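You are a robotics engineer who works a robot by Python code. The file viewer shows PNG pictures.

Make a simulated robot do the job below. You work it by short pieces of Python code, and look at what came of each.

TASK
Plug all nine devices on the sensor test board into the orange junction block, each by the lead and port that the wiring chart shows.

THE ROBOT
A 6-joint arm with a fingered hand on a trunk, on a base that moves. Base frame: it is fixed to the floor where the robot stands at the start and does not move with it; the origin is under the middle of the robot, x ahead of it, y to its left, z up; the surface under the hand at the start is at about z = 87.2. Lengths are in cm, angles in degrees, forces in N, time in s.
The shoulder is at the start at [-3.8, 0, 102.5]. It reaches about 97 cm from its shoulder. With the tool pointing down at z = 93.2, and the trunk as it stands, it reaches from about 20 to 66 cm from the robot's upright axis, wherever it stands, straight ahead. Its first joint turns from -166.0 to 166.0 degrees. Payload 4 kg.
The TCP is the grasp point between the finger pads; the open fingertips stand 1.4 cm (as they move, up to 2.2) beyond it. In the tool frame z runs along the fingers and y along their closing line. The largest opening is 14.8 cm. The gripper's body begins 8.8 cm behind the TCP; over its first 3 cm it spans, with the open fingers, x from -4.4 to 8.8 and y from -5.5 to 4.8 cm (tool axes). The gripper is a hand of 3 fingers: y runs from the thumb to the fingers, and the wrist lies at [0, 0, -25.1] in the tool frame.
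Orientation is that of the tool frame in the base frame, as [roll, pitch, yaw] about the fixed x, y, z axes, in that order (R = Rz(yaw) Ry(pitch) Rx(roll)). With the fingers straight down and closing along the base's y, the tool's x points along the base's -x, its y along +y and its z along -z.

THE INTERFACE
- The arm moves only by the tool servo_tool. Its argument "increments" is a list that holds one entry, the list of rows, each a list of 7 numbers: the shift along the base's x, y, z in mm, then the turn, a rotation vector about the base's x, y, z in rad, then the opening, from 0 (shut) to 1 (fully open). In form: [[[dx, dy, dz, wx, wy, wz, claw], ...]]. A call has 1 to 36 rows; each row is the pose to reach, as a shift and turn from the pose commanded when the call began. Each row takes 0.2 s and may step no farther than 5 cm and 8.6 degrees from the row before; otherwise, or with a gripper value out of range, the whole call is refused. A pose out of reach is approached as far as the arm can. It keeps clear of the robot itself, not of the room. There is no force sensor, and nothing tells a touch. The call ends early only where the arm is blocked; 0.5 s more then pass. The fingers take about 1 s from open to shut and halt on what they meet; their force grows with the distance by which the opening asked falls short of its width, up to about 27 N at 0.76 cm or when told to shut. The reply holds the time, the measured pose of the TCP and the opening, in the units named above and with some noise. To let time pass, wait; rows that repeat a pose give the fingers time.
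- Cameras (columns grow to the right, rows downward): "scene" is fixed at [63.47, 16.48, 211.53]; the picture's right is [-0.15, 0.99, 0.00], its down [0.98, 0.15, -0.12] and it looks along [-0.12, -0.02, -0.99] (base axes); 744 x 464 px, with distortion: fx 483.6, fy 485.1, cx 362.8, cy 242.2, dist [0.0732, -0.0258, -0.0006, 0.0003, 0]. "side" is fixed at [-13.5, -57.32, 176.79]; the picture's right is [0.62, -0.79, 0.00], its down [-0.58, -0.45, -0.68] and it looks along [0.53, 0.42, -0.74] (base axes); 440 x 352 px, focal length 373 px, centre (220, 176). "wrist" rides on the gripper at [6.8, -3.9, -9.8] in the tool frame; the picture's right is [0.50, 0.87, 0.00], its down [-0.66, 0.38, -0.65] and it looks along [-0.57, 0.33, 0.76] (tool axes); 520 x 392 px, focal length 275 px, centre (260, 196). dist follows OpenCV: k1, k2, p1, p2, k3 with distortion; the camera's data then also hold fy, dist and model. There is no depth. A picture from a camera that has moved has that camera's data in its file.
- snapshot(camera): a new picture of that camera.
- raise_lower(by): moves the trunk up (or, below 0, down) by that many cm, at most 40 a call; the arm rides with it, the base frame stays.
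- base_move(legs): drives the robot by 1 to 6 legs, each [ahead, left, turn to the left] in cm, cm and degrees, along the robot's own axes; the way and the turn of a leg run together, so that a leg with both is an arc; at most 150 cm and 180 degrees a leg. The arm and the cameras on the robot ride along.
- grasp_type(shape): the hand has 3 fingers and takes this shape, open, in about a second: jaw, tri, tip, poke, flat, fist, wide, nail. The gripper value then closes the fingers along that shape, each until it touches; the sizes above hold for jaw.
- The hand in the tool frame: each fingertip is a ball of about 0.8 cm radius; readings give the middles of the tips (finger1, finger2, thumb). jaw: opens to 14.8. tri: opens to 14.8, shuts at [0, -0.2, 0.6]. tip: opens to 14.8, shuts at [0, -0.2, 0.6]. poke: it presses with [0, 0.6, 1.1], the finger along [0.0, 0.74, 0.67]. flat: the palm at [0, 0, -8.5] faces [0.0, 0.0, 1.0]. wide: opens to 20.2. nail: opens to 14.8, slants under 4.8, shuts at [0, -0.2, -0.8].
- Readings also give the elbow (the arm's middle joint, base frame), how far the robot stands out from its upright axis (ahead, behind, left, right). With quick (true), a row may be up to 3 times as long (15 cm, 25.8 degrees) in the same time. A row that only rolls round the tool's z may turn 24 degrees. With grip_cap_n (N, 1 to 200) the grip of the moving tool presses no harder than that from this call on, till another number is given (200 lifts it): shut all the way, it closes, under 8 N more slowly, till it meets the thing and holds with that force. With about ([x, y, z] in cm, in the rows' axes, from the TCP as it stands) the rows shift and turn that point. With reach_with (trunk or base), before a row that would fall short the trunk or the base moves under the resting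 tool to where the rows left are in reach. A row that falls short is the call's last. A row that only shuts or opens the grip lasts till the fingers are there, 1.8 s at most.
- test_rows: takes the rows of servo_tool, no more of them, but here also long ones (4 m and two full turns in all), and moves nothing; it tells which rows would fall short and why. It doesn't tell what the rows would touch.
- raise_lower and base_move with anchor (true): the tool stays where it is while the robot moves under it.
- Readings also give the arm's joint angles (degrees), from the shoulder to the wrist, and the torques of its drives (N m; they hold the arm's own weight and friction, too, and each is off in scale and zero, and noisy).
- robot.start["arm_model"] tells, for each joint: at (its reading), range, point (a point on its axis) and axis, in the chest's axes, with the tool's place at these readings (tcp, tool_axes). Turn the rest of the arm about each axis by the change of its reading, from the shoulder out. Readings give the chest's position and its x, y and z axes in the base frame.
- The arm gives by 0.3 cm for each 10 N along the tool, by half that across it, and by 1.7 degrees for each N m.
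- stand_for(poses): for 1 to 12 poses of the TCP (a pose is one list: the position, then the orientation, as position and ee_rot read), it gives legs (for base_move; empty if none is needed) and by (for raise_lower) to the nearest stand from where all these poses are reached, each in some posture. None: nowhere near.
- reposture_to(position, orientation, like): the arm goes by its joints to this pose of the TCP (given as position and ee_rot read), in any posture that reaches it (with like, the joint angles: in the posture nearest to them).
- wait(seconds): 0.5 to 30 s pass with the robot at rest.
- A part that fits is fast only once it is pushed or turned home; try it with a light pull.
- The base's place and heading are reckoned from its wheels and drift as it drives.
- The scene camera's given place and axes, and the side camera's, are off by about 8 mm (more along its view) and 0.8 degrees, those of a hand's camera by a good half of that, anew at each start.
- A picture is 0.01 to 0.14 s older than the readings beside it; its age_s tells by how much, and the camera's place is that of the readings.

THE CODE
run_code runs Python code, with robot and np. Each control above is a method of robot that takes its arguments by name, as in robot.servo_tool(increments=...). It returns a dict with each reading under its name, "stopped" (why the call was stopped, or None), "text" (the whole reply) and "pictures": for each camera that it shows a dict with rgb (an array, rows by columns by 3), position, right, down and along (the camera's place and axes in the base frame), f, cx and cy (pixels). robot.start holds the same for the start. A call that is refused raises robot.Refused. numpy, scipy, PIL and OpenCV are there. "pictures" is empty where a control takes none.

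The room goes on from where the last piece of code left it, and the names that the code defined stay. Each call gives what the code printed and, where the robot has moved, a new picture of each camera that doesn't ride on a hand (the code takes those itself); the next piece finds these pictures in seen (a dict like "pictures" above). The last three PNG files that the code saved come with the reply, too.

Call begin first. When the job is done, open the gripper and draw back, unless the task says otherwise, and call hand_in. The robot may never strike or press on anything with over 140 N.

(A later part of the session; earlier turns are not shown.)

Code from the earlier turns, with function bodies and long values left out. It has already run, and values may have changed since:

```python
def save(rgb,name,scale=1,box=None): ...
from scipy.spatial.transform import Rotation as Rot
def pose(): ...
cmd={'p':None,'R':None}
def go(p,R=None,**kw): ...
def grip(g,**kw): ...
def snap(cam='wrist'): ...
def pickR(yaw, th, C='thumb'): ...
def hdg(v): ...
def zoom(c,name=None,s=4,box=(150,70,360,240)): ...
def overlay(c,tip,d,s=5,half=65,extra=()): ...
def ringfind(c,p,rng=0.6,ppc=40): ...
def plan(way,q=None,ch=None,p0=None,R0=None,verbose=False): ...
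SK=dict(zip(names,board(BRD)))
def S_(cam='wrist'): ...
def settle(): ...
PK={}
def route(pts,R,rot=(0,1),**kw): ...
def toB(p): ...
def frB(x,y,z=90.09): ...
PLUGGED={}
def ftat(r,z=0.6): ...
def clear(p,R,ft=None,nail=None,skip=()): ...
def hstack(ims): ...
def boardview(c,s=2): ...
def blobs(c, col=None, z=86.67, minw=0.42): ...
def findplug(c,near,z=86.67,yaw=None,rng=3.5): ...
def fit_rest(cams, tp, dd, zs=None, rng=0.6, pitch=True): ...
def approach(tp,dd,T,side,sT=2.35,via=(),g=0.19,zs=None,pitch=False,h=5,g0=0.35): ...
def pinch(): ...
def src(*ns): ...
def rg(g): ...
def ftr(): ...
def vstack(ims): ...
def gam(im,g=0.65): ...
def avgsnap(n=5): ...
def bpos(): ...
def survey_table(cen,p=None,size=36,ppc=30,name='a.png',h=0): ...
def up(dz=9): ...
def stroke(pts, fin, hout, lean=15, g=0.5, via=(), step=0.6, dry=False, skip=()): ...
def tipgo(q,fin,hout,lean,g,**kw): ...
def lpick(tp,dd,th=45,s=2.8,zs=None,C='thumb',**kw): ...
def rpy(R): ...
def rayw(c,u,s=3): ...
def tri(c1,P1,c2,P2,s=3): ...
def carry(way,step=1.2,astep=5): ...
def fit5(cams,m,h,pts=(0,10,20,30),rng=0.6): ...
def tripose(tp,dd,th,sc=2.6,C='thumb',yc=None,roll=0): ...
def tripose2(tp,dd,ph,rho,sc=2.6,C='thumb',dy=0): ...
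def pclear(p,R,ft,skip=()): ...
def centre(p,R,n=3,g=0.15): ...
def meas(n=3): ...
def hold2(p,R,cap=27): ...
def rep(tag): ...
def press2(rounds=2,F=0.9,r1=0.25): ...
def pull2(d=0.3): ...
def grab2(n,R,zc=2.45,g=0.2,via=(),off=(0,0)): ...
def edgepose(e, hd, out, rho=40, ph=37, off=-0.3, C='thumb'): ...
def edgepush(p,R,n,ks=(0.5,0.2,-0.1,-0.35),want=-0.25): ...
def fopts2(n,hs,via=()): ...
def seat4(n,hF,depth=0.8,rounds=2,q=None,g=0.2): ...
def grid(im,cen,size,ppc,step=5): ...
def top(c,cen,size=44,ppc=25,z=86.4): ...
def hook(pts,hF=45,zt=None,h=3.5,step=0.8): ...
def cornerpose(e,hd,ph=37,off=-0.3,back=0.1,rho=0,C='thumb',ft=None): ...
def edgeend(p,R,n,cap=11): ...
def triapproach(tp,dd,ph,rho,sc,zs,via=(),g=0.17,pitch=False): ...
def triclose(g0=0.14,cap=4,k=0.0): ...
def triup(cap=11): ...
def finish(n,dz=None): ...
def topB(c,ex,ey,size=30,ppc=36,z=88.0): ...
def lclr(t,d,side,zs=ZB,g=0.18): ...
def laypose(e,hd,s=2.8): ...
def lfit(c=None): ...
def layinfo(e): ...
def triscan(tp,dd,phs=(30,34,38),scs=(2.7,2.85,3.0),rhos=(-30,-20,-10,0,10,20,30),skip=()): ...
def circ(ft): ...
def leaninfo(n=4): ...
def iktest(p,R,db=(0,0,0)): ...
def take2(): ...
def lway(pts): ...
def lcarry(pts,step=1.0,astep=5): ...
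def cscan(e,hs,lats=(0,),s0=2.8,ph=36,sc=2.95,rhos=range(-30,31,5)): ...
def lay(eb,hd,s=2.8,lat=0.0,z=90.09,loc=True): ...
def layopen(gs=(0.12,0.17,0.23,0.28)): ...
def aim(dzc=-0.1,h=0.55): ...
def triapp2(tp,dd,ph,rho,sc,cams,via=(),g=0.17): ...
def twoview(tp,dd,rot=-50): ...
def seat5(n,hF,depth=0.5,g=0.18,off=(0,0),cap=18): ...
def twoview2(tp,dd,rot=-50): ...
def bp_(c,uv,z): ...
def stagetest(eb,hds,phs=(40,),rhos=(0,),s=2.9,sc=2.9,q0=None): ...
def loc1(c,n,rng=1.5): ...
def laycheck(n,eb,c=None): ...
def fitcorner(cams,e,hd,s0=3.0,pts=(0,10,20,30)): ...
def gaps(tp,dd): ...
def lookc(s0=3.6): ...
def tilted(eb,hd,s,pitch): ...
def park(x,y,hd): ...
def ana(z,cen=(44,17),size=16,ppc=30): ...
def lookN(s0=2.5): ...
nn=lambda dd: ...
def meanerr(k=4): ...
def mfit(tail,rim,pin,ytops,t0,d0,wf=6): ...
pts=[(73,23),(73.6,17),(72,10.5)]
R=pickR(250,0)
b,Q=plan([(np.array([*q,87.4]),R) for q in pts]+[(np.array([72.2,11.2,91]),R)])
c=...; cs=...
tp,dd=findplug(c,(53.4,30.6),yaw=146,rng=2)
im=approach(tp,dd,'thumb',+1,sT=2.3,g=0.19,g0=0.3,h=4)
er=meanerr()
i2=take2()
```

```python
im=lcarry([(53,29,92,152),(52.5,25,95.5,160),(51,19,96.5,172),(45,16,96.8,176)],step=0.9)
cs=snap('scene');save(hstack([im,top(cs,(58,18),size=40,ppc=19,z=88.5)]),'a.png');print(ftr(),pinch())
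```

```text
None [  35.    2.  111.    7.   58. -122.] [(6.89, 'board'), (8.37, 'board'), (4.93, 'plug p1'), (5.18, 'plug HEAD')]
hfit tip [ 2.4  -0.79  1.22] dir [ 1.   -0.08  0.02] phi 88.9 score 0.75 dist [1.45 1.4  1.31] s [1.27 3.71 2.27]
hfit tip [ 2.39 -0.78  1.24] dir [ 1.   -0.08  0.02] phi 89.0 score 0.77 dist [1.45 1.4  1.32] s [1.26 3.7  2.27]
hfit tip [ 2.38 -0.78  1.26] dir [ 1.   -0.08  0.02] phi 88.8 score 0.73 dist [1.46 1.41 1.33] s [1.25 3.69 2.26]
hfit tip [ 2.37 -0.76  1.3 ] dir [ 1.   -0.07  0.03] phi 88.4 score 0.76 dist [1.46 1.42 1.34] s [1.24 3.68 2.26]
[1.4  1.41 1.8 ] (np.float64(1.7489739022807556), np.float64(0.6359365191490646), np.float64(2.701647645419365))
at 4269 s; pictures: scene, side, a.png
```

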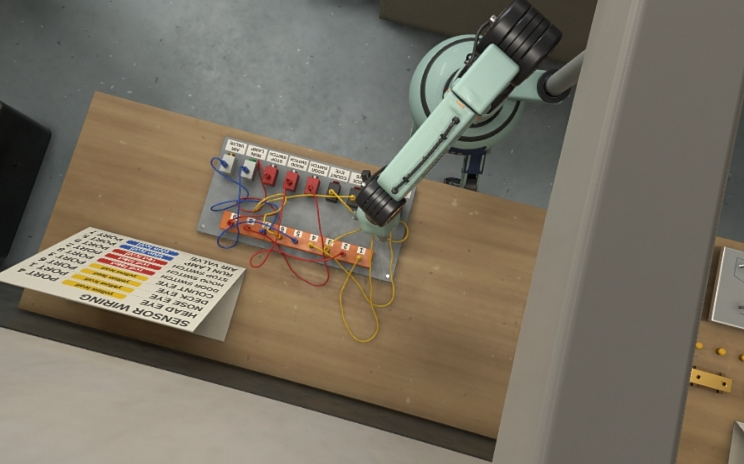

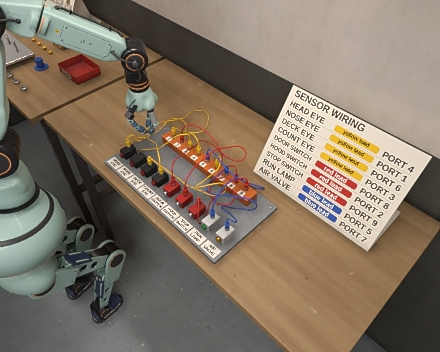

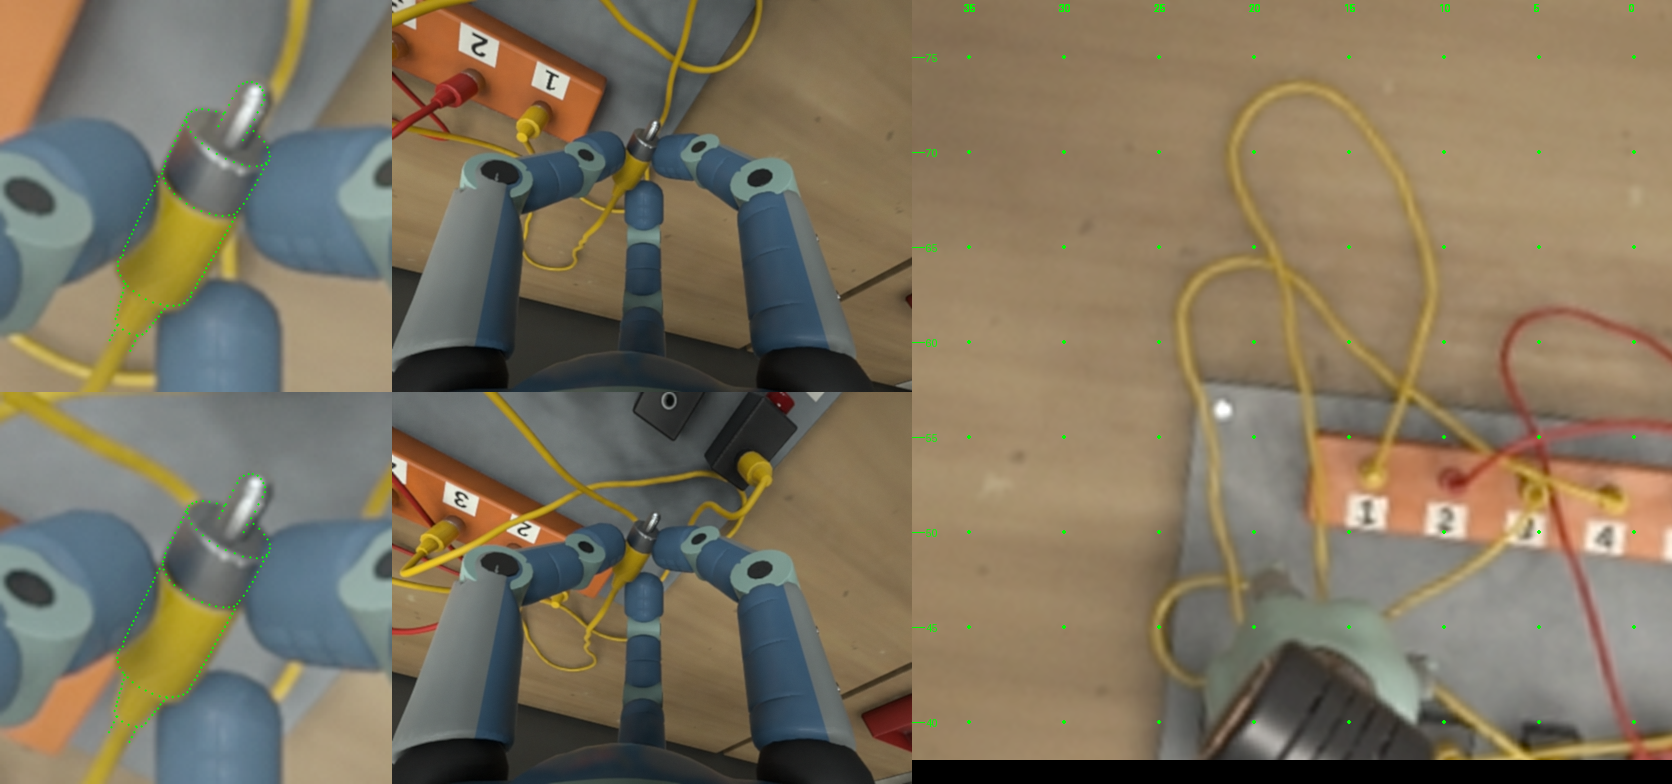

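```python
im=lcarry([(41.0,13.2,96,170),(41.2,12.9,92.3,170),(41.0,15.4,92.0,175)],step=0.7)
c=avgsnap(3);loc1(c,'NOSE',0.5);cs=snap('scene')
save(hstack([boardview(c,2),top(cs,(56,16),size=34,ppc=23,z=90.2)]),'a.png');print(ftr(),pinch())
```

```text
None [  38.    2.  120.    9.   49. -125.] [(2.99, 'plug DECK'), (0.82, 'plug DECK'), (1.72, 'NOSE')]
hfit tip [ 2.36 -0.77  1.33] dir [ 1.   -0.08  0.03] phi 88.2 score 0.75 dist [1.47 1.4  1.36] s [1.24 3.68 2.24]
hfit tip [ 2.37 -0.76  1.33] dir [ 1.   -0.08  0.04] phi 88.0 score 0.74 dist [1.46 1.39 1.37] s [1.25 3.69 2.26]
hfit tip [ 2.5  -0.85  1.09] dir [ 1.   -0.08  0.01] phi 89.3 score 0.76 dist [1.44 1.41 1.23] s [1.37 3.82 2.36]
NOSE [0.13 0.13 0.  ] 1.39
[1.4  1.41 1.8 ] (np.float64(1.868046991879309), np.float64(0.45322117295274006), np.float64(2.701647645419365))
at 4274 s; pictures: scene, side, a.png
```

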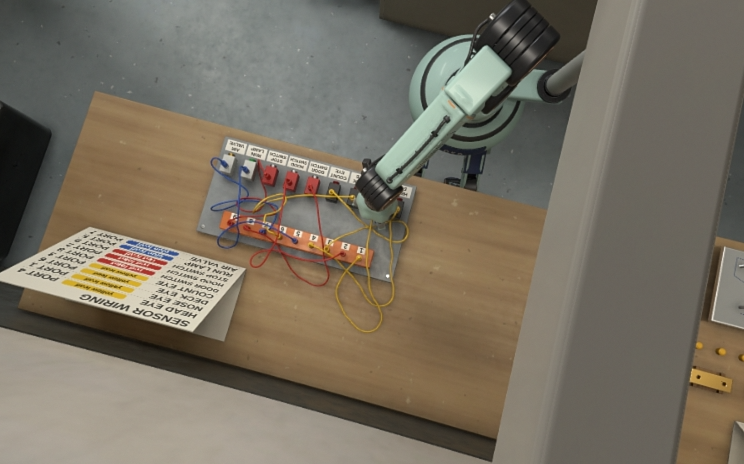

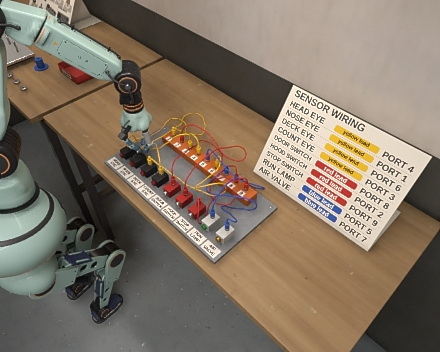

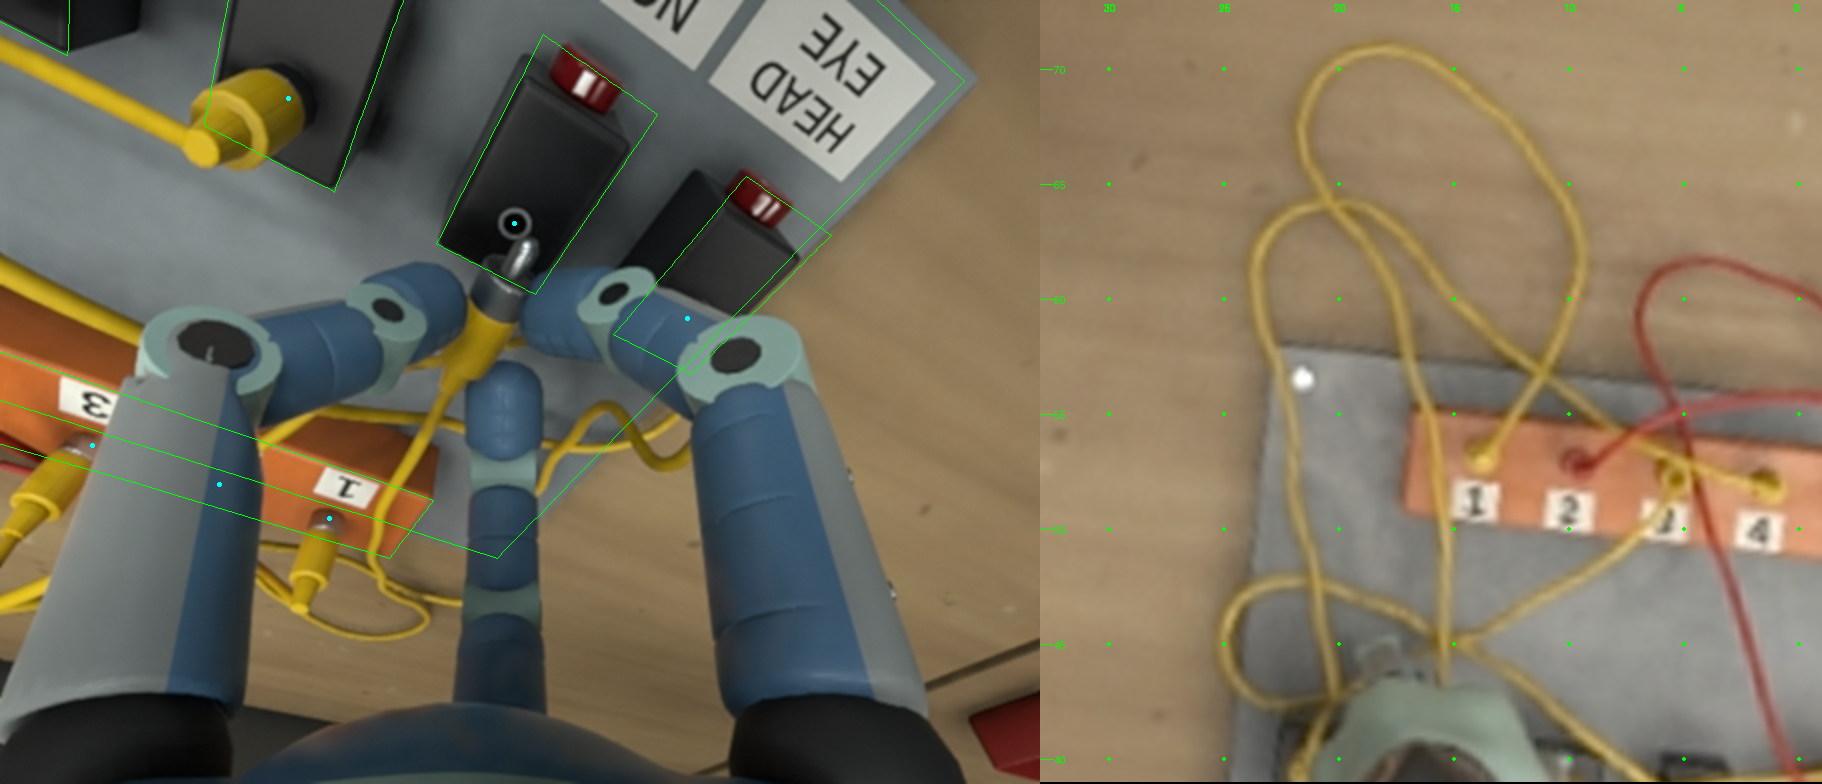

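```python
EB=(-12.8,17.45);e=frB(*EB,90.09)
im=lay(EB,180,s=2.55,lat=0.0,loc=False)
def lookN(s0=2.5):
    c=avgsnap(3);t2,d2=fitcorner([c],e,180,s0,pts=(-10,0,10));print(gaps(t2,d2));return c,t2,d2
c,t2,d2=lookN();ims=[];tA=t2.copy()
for g in (0.15,0.18,0.22,0.27):
    grip(g);robot.wait(seconds=1.0);c,t2,d2=lookN();ims.append(overlay(c,t2,d2,s=4,half=60))
    if np.linalg.norm((t2-tA)[:2])>0.55 or abs(d2[2])>0.2: print('moved');break
save(vstack([hstack(ims),boardview(c,2)]),'a.png')
```

```text
hfit tip [ 2.5  -0.85  1.09] dir [ 1.   -0.08  0.01] phi 89.4 score 0.76 dist [1.44 1.41 1.23] s [1.37 3.82 2.36]
hfit tip [ 2.49 -0.85  1.11] dir [ 1.   -0.08  0.01] phi 89.3 score 0.75 dist [1.45 1.41 1.24] s [1.36 3.81 2.36]
hfit tip [ 2.49 -0.85  1.11] dir [ 1.   -0.08  0.01] phi 89.3 score 0.77 dist [1.45 1.41 1.23] s [1.37 3.81 2.36]
[40.78 16.48 91.72] (0.19, 'NOSE', 14)
err [ 0.17 -0.12  0.09] corner at s 2.38 lateral -0.12 (left +) axis z 91.20
err [ 0.31 -0.02  0.13] corner at s 2.37 lateral 0.07 (left +) axis z 90.77
s 2.42 lat 0.26 hd 179.3 pitch up -0.2 score 0.79
['s 1.46 d 1.25', 's 3.94 d 1.12', 's 2.48 d 1.37']
s 2.44 lat 0.30 hd 178.4 pitch up 0.2 score 0.81
['s 1.42 d 1.35', 's 4.14 d 1.29', 's 2.59 d 1.67']
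s 2.41 lat 0.27 hd 179.5 pitch up 0.1 score 0.81
['s 1.18 d 1.45', 's 4.30 d 1.44', 's 2.45 d 1.96']
s 2.42 lat 0.25 hd 179.6 pitch up 0.2 score 0.81
['s 0.73 d 1.86', 's 4.87 d 1.56', 's 2.49 d 1.99']
s 2.55 lat 0.21 hd 180.7 pitch up 0.1 score 0.80
['s 0.42 d 2.13', 's 5.28 d 1.71', 's 2.53 d 2.26']
at 4285 s; pictures: scene, side, a.png
```

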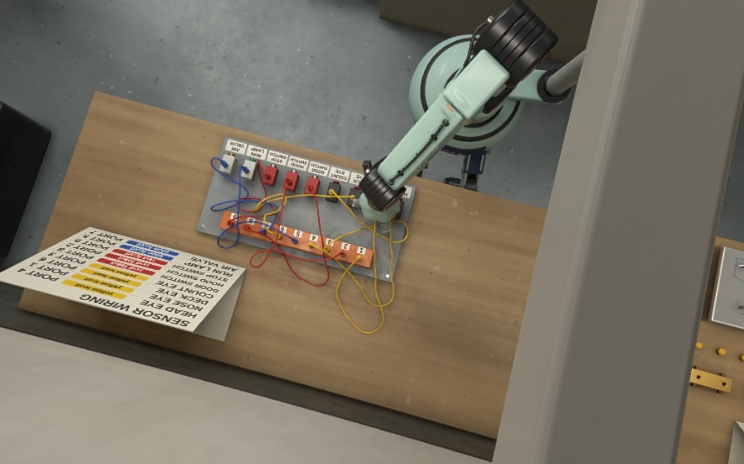

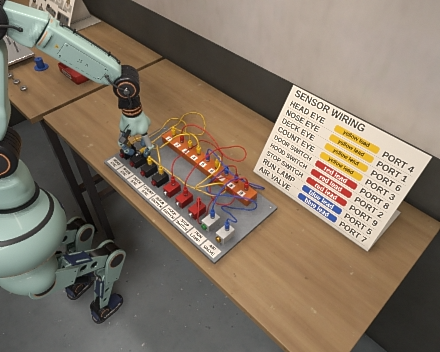

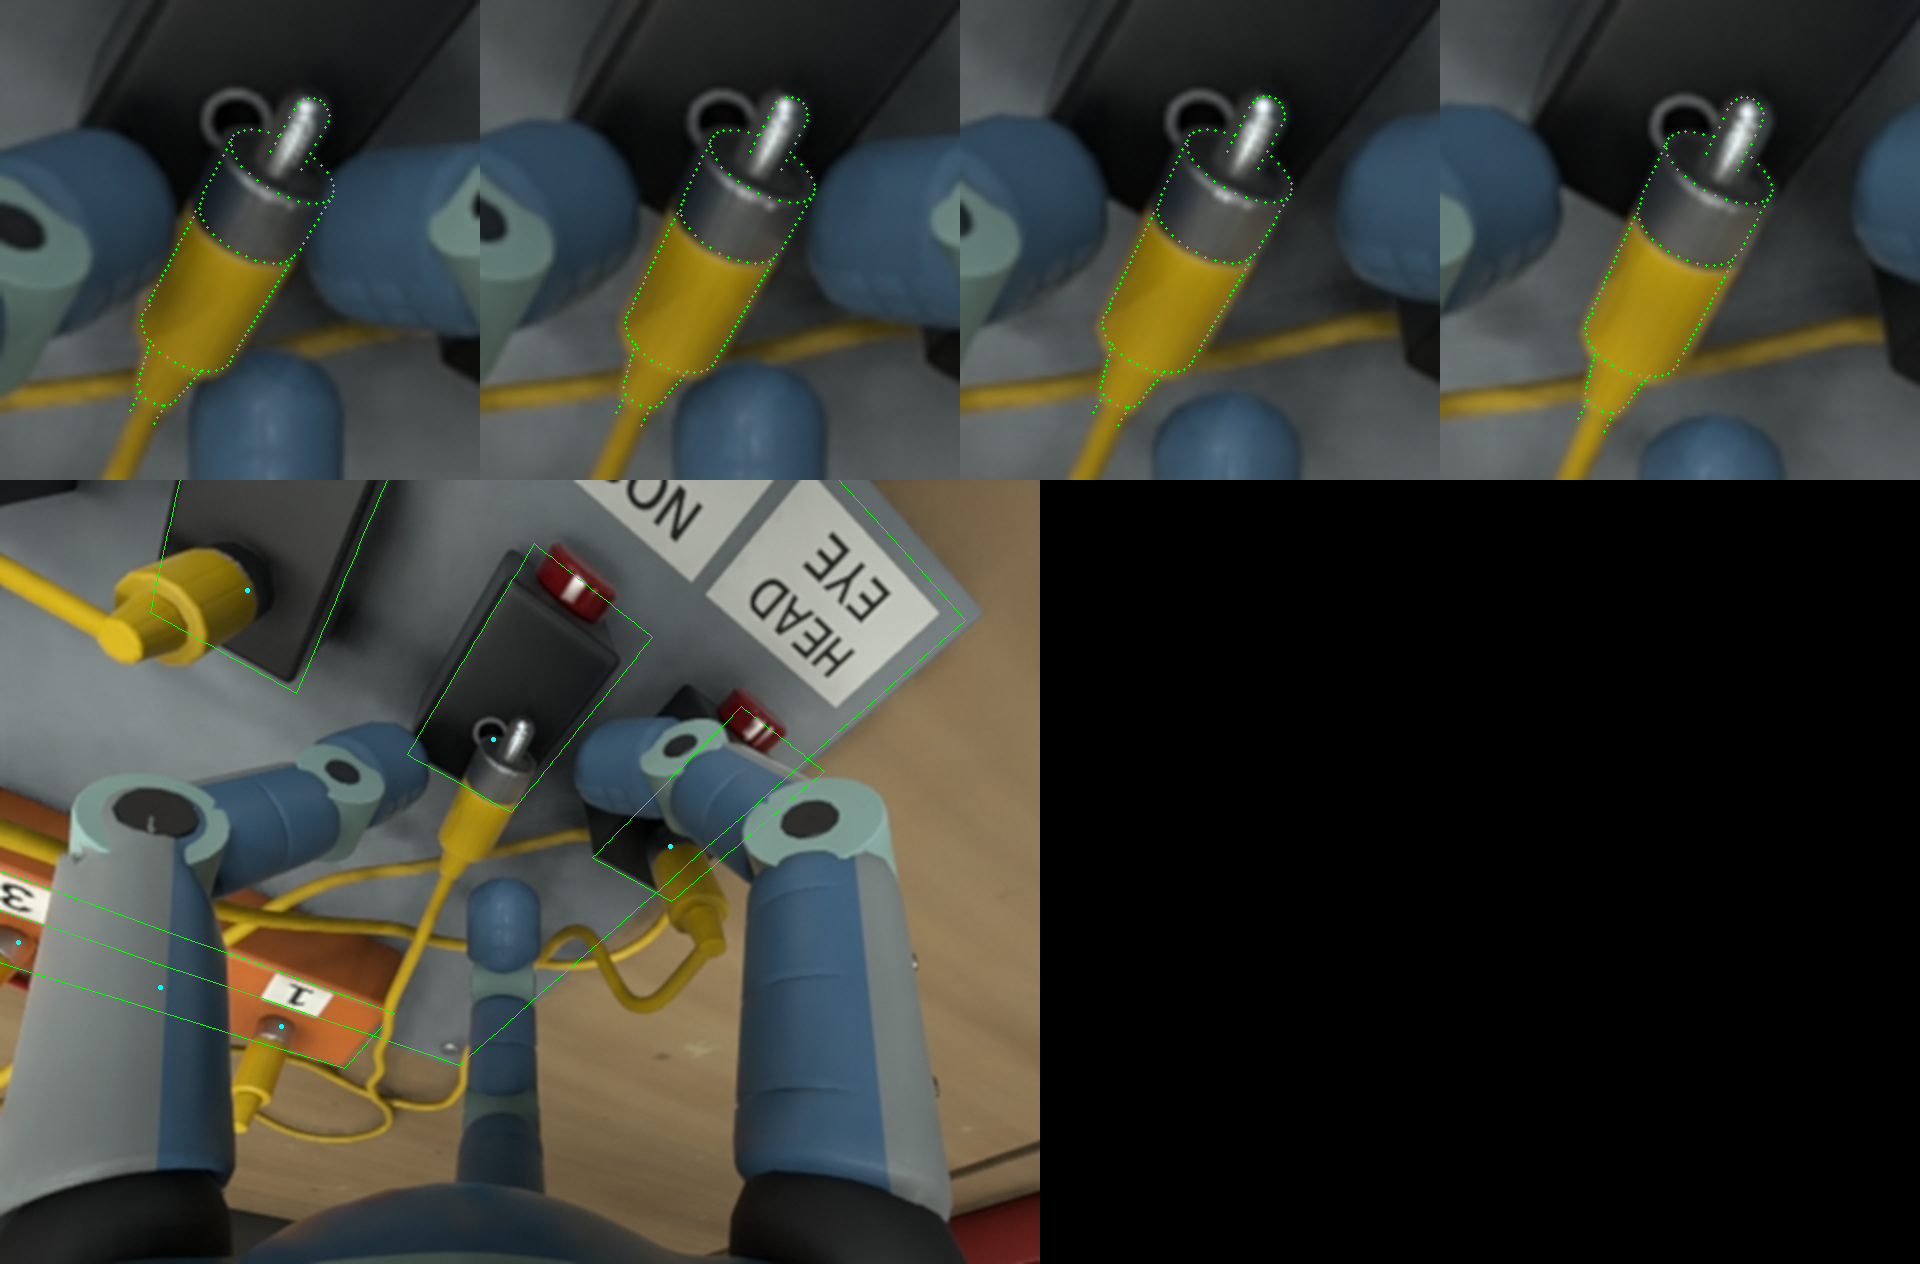

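```python
c1,c2,t5,d5=twoview2(t2,d2,rot=-50)
q1,s1=ringfind(c1,SK['NOSE'],0.5)
ta,da,s=fit_rest([c1],t5,d5,90.09,0.6,False);print(toB(ta),hdg(da),s)
tb,db,s=fit_rest([c2],t5,d5,90.09,0.6,False);print(toB(tb),hdg(db),s)
save(hstack([boardview(c2,2),overlay(c2,tb,db,s=5,half=60)]),'a.png')
t5,d5=(ta+tb)/2,(da+db)/np.linalg.norm(da+db)
for ph in (40,46):
  for sc in (2.95,3.1,3.2):
    out=[]
    for rho in (-20,-10,0,10,20):
        p,R=tripose2(t5,d5,ph,rho,sc);a=min(clear(p,R,ftat(1.35)),clear(p,R,ftat(rg(0.15))));out.append((a[0],a[1][-4:]))
    print(ph,sc,out)
```

```text
[(array([-0.36,  0.46,  0.  ]), 1.23), (array([-0.42,  0.14,  0.  ]), 1.04)]
fit5 [38.25 16.12 90.68] hdg 179.4 pitch 0.1 sc 0.81 mid z 90.68
[-15.28  17.38  90.68]
[-15.34  17.25  90.75] -179.30293594948472 0.7970765889531333
[-15.28  17.38  90.75] 179.4617196735281 0.8506936245323587
40 2.95 [(-0.07, 'NOSE'), (-0.05, 'NOSE'), (-0.19, 'NOSE'), (-0.29, 'NOSE'), (-0.34, 'NOSE')]
40 3.1 [(0.08, 'NOSE'), (0.05, 'NOSE'), (-0.07, 'NOSE'), (-0.16, 'NOSE'), (-0.19, 'NOSE')]
40 3.2 [(0.18, 'NOSE'), (0.12, 'NOSE'), (0.01, 'NOSE'), (-0.06, 'NOSE'), (-0.09, 'NOSE')]
46 2.95 [(-0.14, 'NOSE'), (-0.09, 'NOSE'), (-0.17, 'NOSE'), (-0.31, 'NOSE'), (-0.4, 'NOSE')]
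46 3.1 [(0.01, 'NOSE'), (0.05, 'NOSE'), (-0.07, 'NOSE'), (-0.19, 'NOSE'), (-0.25, 'NOSE')]
46 3.2 [(0.11, 'NOSE'), (0.14, 'NOSE'), (0.0, 'NOSE'), (-0.1, 'NOSE'), (-0.16, 'NOSE')]
at 4289 s; pictures: scene, side, a.png
```

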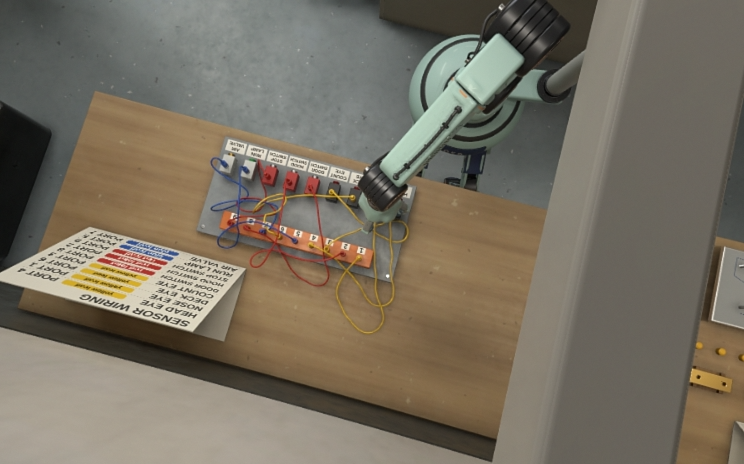

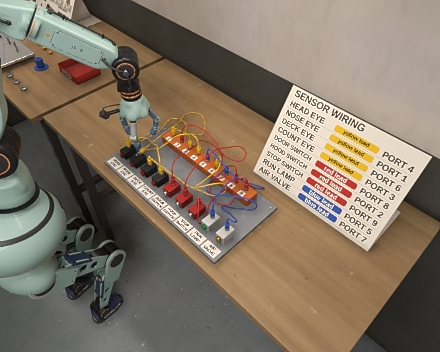

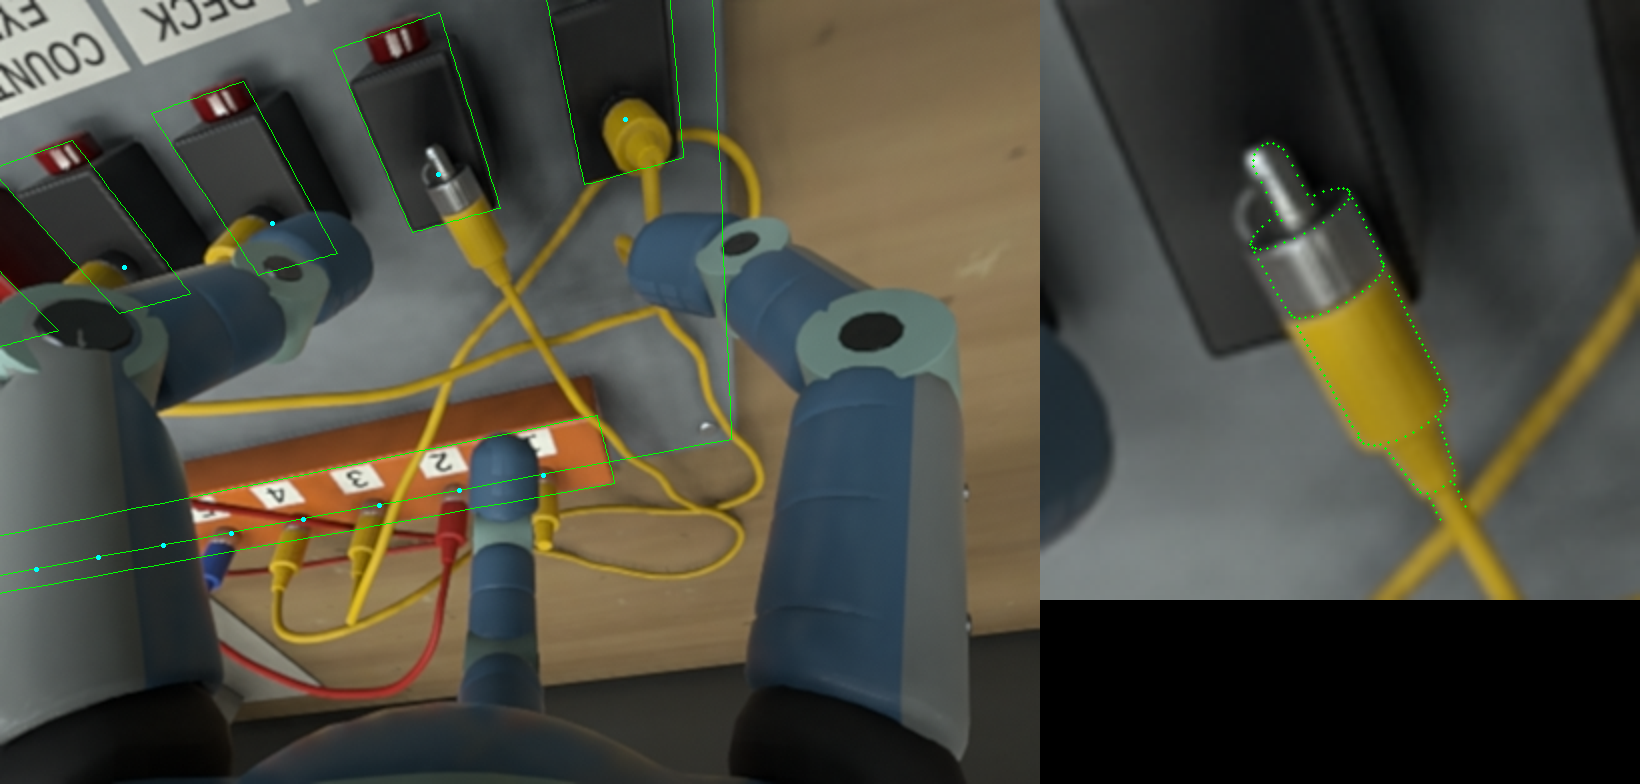

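```python
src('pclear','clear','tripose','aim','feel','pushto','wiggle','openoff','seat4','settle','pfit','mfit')
print(t5,d5,hdg(d5),pose()[0],PLUGGED)
for PH,RHO,SC in [(42,-12,3.1),(42,-15,3.15),(42,-10,3.1),(42,-8,3.1),(42,-5,3.1),(40,-12,3.1),(45,-12,3.1)]:
    p,R=tripose2(t5,d5,PH,RHO,SC)
    print(PH,RHO,SC,p.round(2),clear(p,R)[:3],pclear(p,R,ftat(rg(0.17))))
c=S_();save(hstack([c['rgb'],gam(zoom(c,s=2,box=(130,60,390,256)))]))
```

```text
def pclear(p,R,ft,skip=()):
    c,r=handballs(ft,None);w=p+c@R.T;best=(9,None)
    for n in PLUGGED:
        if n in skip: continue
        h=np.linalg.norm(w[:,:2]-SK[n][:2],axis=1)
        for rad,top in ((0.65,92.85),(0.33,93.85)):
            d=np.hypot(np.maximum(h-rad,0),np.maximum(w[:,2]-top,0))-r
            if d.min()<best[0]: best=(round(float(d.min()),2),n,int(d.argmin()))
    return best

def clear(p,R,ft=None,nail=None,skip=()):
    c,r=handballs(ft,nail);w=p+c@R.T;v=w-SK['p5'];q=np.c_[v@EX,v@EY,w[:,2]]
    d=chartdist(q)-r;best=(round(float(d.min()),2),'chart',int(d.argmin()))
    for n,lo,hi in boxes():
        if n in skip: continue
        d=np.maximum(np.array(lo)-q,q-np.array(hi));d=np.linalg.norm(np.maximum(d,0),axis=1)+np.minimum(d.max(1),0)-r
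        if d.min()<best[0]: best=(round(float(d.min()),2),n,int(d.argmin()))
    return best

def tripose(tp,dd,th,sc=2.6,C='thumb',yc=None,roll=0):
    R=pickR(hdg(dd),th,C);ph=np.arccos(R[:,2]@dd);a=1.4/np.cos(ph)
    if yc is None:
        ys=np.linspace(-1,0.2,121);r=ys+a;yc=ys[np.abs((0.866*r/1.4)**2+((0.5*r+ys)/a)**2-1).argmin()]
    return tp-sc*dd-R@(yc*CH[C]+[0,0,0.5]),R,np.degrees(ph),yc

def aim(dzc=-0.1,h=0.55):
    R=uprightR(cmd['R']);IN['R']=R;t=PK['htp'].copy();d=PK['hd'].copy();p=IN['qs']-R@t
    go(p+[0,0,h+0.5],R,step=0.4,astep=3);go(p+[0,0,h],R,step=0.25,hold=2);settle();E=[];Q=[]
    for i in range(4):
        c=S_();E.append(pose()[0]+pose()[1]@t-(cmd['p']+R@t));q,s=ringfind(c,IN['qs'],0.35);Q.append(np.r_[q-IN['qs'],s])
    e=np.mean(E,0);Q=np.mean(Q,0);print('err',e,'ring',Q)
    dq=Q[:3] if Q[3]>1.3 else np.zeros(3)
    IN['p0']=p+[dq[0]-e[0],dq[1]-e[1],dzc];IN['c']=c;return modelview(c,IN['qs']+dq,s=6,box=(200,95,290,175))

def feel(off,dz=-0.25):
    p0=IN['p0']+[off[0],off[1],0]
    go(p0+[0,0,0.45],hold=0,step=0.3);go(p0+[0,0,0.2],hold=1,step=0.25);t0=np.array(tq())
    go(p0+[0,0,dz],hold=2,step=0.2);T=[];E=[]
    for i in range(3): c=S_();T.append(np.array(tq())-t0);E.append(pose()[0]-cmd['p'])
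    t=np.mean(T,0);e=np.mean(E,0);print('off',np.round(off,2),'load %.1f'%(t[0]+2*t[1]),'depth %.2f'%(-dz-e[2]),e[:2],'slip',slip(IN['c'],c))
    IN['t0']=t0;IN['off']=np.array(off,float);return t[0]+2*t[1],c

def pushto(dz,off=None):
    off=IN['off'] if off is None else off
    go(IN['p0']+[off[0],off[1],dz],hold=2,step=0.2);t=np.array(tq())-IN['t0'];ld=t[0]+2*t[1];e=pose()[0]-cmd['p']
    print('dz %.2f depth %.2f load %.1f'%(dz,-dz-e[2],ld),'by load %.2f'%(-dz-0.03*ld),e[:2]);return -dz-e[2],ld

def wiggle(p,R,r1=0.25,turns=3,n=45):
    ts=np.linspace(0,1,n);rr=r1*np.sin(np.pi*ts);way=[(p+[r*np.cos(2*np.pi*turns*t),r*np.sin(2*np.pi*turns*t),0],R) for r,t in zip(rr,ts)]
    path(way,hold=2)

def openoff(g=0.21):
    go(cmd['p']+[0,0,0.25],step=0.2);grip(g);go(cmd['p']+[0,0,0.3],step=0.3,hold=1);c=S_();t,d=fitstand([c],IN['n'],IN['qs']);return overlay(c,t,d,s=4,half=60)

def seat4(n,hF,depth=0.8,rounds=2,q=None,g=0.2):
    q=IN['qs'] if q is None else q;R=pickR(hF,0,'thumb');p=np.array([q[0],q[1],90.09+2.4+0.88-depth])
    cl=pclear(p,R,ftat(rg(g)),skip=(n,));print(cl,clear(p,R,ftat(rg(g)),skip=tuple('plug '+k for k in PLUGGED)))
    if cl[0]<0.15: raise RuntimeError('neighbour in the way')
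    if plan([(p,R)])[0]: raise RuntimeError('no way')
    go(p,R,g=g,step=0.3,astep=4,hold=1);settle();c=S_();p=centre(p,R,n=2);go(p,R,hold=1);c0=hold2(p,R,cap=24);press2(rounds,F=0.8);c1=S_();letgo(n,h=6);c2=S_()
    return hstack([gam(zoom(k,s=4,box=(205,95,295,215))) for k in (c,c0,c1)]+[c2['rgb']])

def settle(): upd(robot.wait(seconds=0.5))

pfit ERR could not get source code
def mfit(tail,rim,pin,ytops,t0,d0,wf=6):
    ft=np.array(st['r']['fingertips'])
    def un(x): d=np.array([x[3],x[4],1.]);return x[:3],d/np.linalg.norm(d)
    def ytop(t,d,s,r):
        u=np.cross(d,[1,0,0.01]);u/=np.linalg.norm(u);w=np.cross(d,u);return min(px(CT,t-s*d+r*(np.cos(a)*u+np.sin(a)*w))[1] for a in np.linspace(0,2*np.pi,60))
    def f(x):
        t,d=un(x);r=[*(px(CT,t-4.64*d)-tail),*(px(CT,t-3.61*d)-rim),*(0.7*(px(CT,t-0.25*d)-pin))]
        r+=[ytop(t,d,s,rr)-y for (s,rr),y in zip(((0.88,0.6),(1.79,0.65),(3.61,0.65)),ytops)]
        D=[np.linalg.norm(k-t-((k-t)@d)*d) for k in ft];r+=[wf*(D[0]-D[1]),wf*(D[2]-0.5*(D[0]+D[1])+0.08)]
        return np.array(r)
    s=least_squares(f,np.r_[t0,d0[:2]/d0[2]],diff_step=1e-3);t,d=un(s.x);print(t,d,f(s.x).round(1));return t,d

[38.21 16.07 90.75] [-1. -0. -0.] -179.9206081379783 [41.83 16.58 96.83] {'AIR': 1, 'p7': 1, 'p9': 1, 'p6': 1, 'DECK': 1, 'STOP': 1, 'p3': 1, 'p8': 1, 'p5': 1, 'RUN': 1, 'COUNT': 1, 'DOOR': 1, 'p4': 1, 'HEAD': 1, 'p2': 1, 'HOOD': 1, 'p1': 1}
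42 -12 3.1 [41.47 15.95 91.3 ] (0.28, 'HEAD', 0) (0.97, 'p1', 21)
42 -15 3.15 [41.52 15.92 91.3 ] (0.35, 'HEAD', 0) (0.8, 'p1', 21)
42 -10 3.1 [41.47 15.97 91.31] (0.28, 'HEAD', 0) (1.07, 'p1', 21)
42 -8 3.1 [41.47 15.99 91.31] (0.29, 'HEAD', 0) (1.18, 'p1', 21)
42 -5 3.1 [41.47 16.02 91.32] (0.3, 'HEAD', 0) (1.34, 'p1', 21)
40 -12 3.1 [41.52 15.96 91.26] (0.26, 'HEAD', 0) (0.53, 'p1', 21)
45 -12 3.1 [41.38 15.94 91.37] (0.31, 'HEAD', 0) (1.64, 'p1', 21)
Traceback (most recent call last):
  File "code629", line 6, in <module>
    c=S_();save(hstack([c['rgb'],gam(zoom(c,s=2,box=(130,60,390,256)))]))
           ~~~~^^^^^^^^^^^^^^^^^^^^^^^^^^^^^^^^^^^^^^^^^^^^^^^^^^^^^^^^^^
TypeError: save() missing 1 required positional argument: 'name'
at 4289 s; pictures: none, as the robot has not moved
```

```python
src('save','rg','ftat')
for PH,RHO,SC in [(42,-12,3.1),(42,-15,3.15),(42,-10,3.1),(42,-5,3.1),(42,0,3.1),(45,-12,3.1)]:
    p,R=tripose2(t5,d5,PH,RHO,SC)
    print(PH,RHO,SC,p.round(2),[clear(p,R,ftat(rg(g)))[:3] for g in (0.22,0.17,0.14,0.08)],pclear(p,R,ftat(rg(0.17))))
save(hstack([c['rgb'],gam(zoom(c,s=2,box=(130,60,390,256)))]),'a.png')
```

```text
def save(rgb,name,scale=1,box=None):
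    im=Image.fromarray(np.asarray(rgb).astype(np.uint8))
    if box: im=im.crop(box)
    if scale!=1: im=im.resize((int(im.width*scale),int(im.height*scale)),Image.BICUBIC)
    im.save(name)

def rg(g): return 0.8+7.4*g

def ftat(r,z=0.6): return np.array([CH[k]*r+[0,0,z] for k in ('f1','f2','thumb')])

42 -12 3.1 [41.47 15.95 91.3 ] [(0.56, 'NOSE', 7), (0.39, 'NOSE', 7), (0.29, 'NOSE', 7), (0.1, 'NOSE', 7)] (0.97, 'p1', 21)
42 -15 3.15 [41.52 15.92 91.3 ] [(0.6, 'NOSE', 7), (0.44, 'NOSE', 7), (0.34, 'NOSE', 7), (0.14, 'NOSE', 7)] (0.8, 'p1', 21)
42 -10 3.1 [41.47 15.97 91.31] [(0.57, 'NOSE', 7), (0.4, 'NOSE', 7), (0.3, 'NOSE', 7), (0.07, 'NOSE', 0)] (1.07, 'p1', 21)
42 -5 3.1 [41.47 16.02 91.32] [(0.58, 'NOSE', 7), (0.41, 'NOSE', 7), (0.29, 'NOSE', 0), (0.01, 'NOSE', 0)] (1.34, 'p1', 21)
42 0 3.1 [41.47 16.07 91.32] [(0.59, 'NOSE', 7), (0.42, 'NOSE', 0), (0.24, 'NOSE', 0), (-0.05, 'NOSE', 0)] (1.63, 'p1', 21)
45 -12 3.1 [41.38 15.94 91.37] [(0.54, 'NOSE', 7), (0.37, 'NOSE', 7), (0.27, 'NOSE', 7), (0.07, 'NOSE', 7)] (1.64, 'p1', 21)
at 4289 s; pictures: a.png
```

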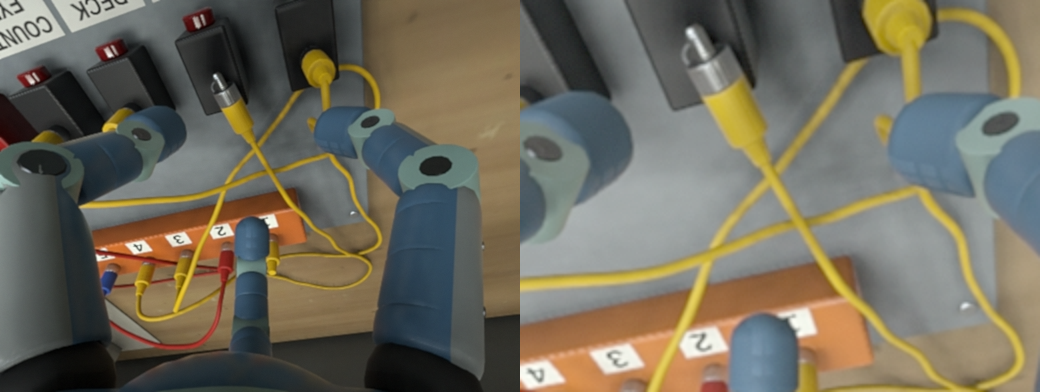

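```python
PH,RHO,SC=42,-12,3.1
nn=lambda dd:Rot.from_rotvec(dd*np.radians(RHO)).apply(np.cross(np.cross(dd,[0,0,1.]),dd))
p,R=tripose2(t5,d5,PH,RHO,SC);n=nn(d5);print(n)
route([np.array([44,17,98.5]),p+5*n],R,g=0.22,grip_cap_n=5);settle();c3=S_()
go(p+2.2*n,R,step=0.6,hold=2);settle();er=meanerr();print('er',er);c4=avgsnap()
tp,dd=fit5([c1,c2,c3,c4,c4],t5-2.7*d5,hdg(d5),pts=(0,8),rng=0.3)
print(gaps(tp,dd))
save(hstack([c3['rgb'],c4['rgb'],overlay(c4,tp,dd,s=3,half=65)]),'a.png')
```

```text
[ 0.   -0.21  0.98]
er [0.25 0.08 0.04]
fit5 [38.25 16.02 90.65] hdg -179.5 pitch 0.5 sc 0.75 mid z 90.68
['s 3.82 d 2.77', 's 3.73 d 2.54', 's 1.38 d 4.33']
at 4294 s; pictures: scene, side, a.png
```

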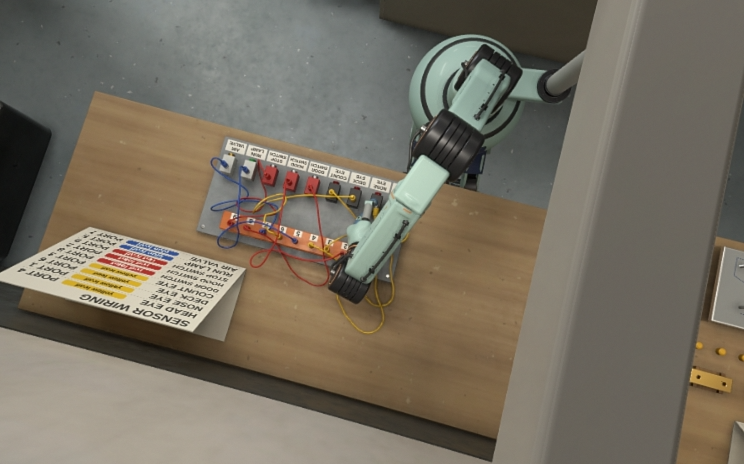

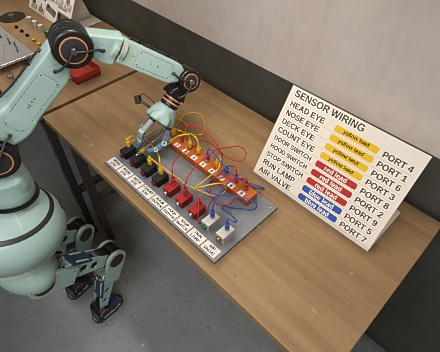

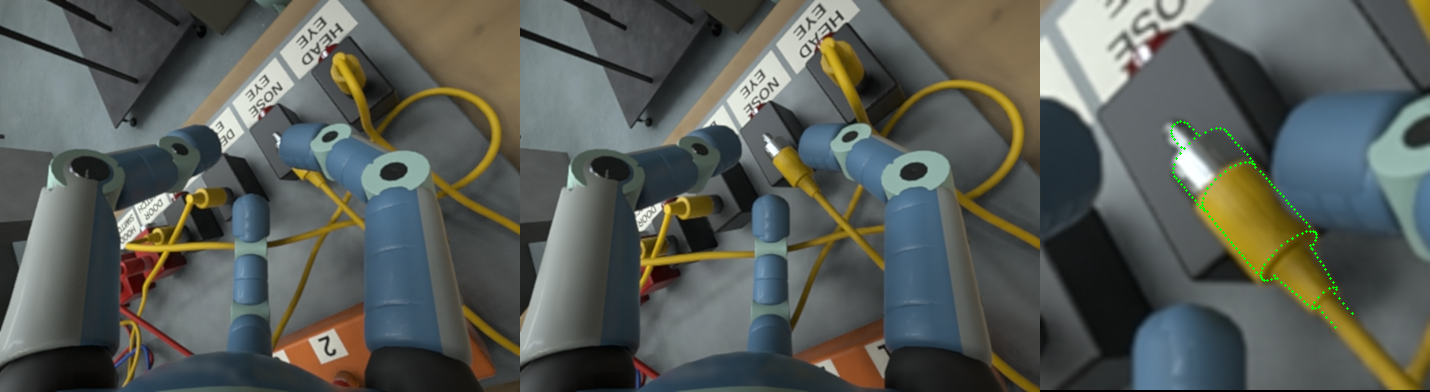

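```python
p,R=tripose2(tp,dd,PH,RHO,SC);n=nn(dd)
go(p-er+1.0*n,R,g=0.17,step=0.4,hold=2);settle();er=meanerr();print('er',er);c5=avgsnap()
ta,da=fit5([c1,c2,c4,c5,c5],tp-2.7*dd,hdg(dd),pts=(0,8),rng=0.3)
print(gaps(ta,da))
tb,db=fit5([c4,c5,c5],tp-2.7*dd,hdg(dd),pts=(0,8),rng=0.3)
print(gaps(tb,db))
save(hstack([c5['rgb'],overlay(c5,ta,da,s=3,half=65),overlay(c5,tb,db,s=3,half=65),overlay(c1,tb,db,s=3,half=65)]),'a.png')
```

```text
er [ 0.28 -0.   -0.08]
fit5 [38.29 16.   90.63] hdg -179.8 pitch 0.8 sc 0.78 mid z 90.67
['s 3.51 d 1.78', 's 3.47 d 1.90', 's 1.37 d 2.58']
fit5 [38.33 15.91 90.76] hdg -178.5 pitch 0.1 sc 0.81 mid z 90.76
['s 3.50 d 1.76', 's 3.39 d 1.90', 's 1.28 d 2.46']
at 4296 s; pictures: scene, side, a.png
```

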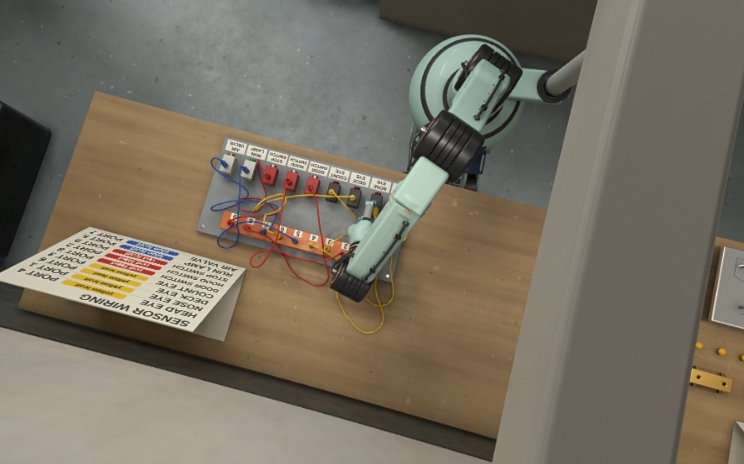

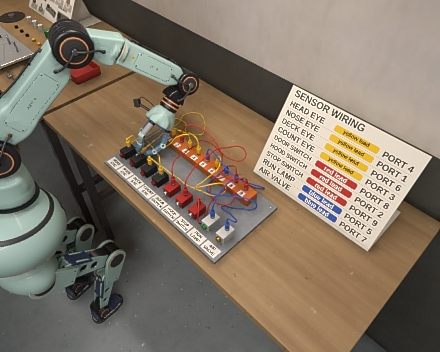

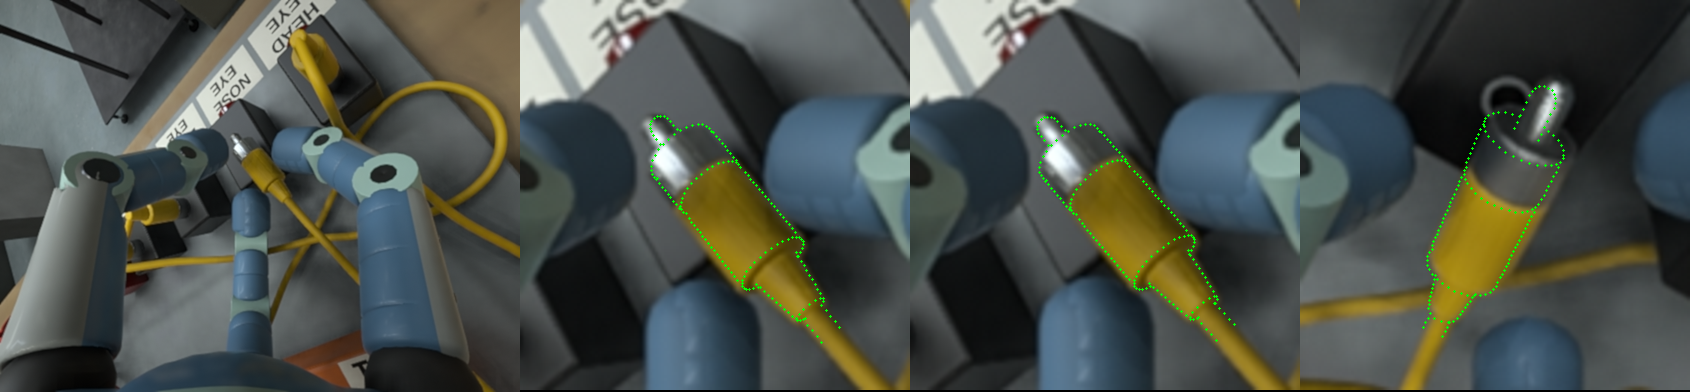

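```python
tp,dd=tb,db
p2,R2=tripose2(tp,dd,PH,RHO,SC);er=np.array([0.27,0.02,-0.02])
PK.update(tp=tp,dd=dd,C='thumb',p=p2-er,R=R2,n=nn(dd),low=c5)
im=triclose();print(gaps(tp,dd));save(im,'a.png')
```

```text
load [-0.3  0.1] err [0.26 0.11 0.04]
fit [ 0.15 -1.7   2.95] s 3.41 off -0.34 skew 6 gap 2.50 F 1.33 phi 41 sc 0.74 [1.34 1.58 1.52]
[[1.14, 0.71, 0.59], [-1.36, 0.81, 0.59], [-0.01, -1.52, 0.69]]
['s 3.33 d 1.19', 's 3.41 d 1.36', 's 1.77 d 1.38']
at 4299 s; pictures: scene, side, a.png
```

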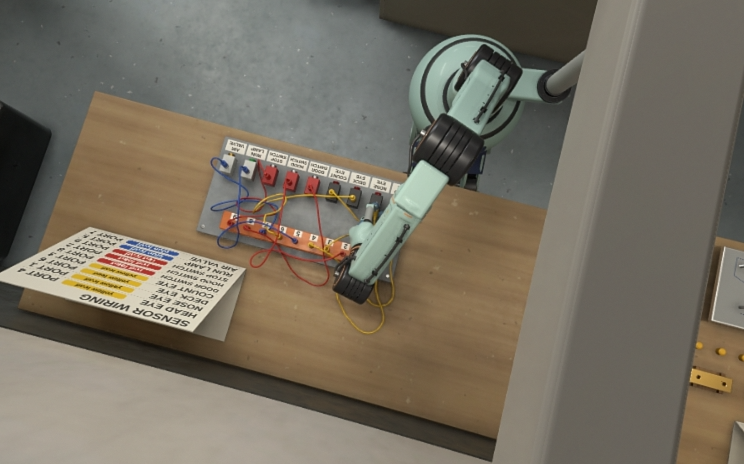

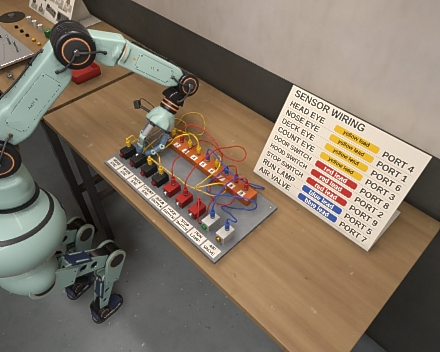

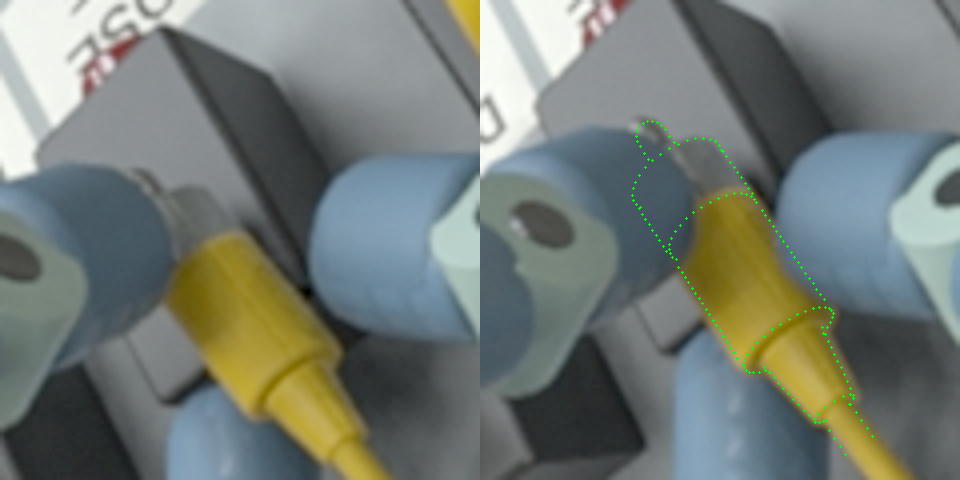

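```python
im=triup(cap=7);save(im,'a.png')
print(PK['htp'],PK['hd'])
fopts2('NOSE',(172,112,232,292,52,352))
```

```text
fit [ 0.2  -1.26  3.24] s 3.25 off -0.45 skew 7 gap 2.34 F 1.11 phi 28 sc 0.71 [1.31 1.38 1.13]
fit [ 0.22 -1.35  3.18] s 3.27 off -0.48 skew 7 gap 2.34 F 1.06 phi 30 sc 0.71 [1.31 1.38 1.13]
[[1.16, 0.61, 0.62], [-1.18, 0.72, 0.55], [-0.04, -1.13, 0.64]]
[ 0.22 -1.35  3.18] [ 0.07 -0.49  0.87]
172 cam 106 (0.74, 'NOSE') (1.56, 'HEAD', 3) (1.17, 'HEAD', 3) (-15, array([ 53., -15., 141.,  52.,  33., -84.]))
112 cam 46 (0.74, 'NOSE') (1.17, 'HEAD', 18) (1.19, 'HEAD', 17) (-75, array([ 23., -14., 137., -36.,  34.,  73.]))
232 cam 166 (0.74, 'NOSE') (1.41, 'DECK', 17) (1.31, 'DECK', 17) (45, array([  61.,    3.,  122.,   42.,   66., -137.]))
292 cam -134 (0.74, 'NOSE') (1.17, 'DECK', 18) (1.19, 'DECK', 17) no route
52 cam -14 (0.74, 'NOSE') (1.41, 'HEAD', 17) (1.31, 'HEAD', 17) (-135, array([ 21.,   4., 115., -25.,  67., 119.]))
352 cam -74 (0.74, 'NOSE') (1.56, 'DECK', 3) (1.17, 'DECK', 3) (-195, array([ 34.,  16.,  98.,  -3.,  86., 153.]))
at 4302 s; pictures: scene, side, a.png
```

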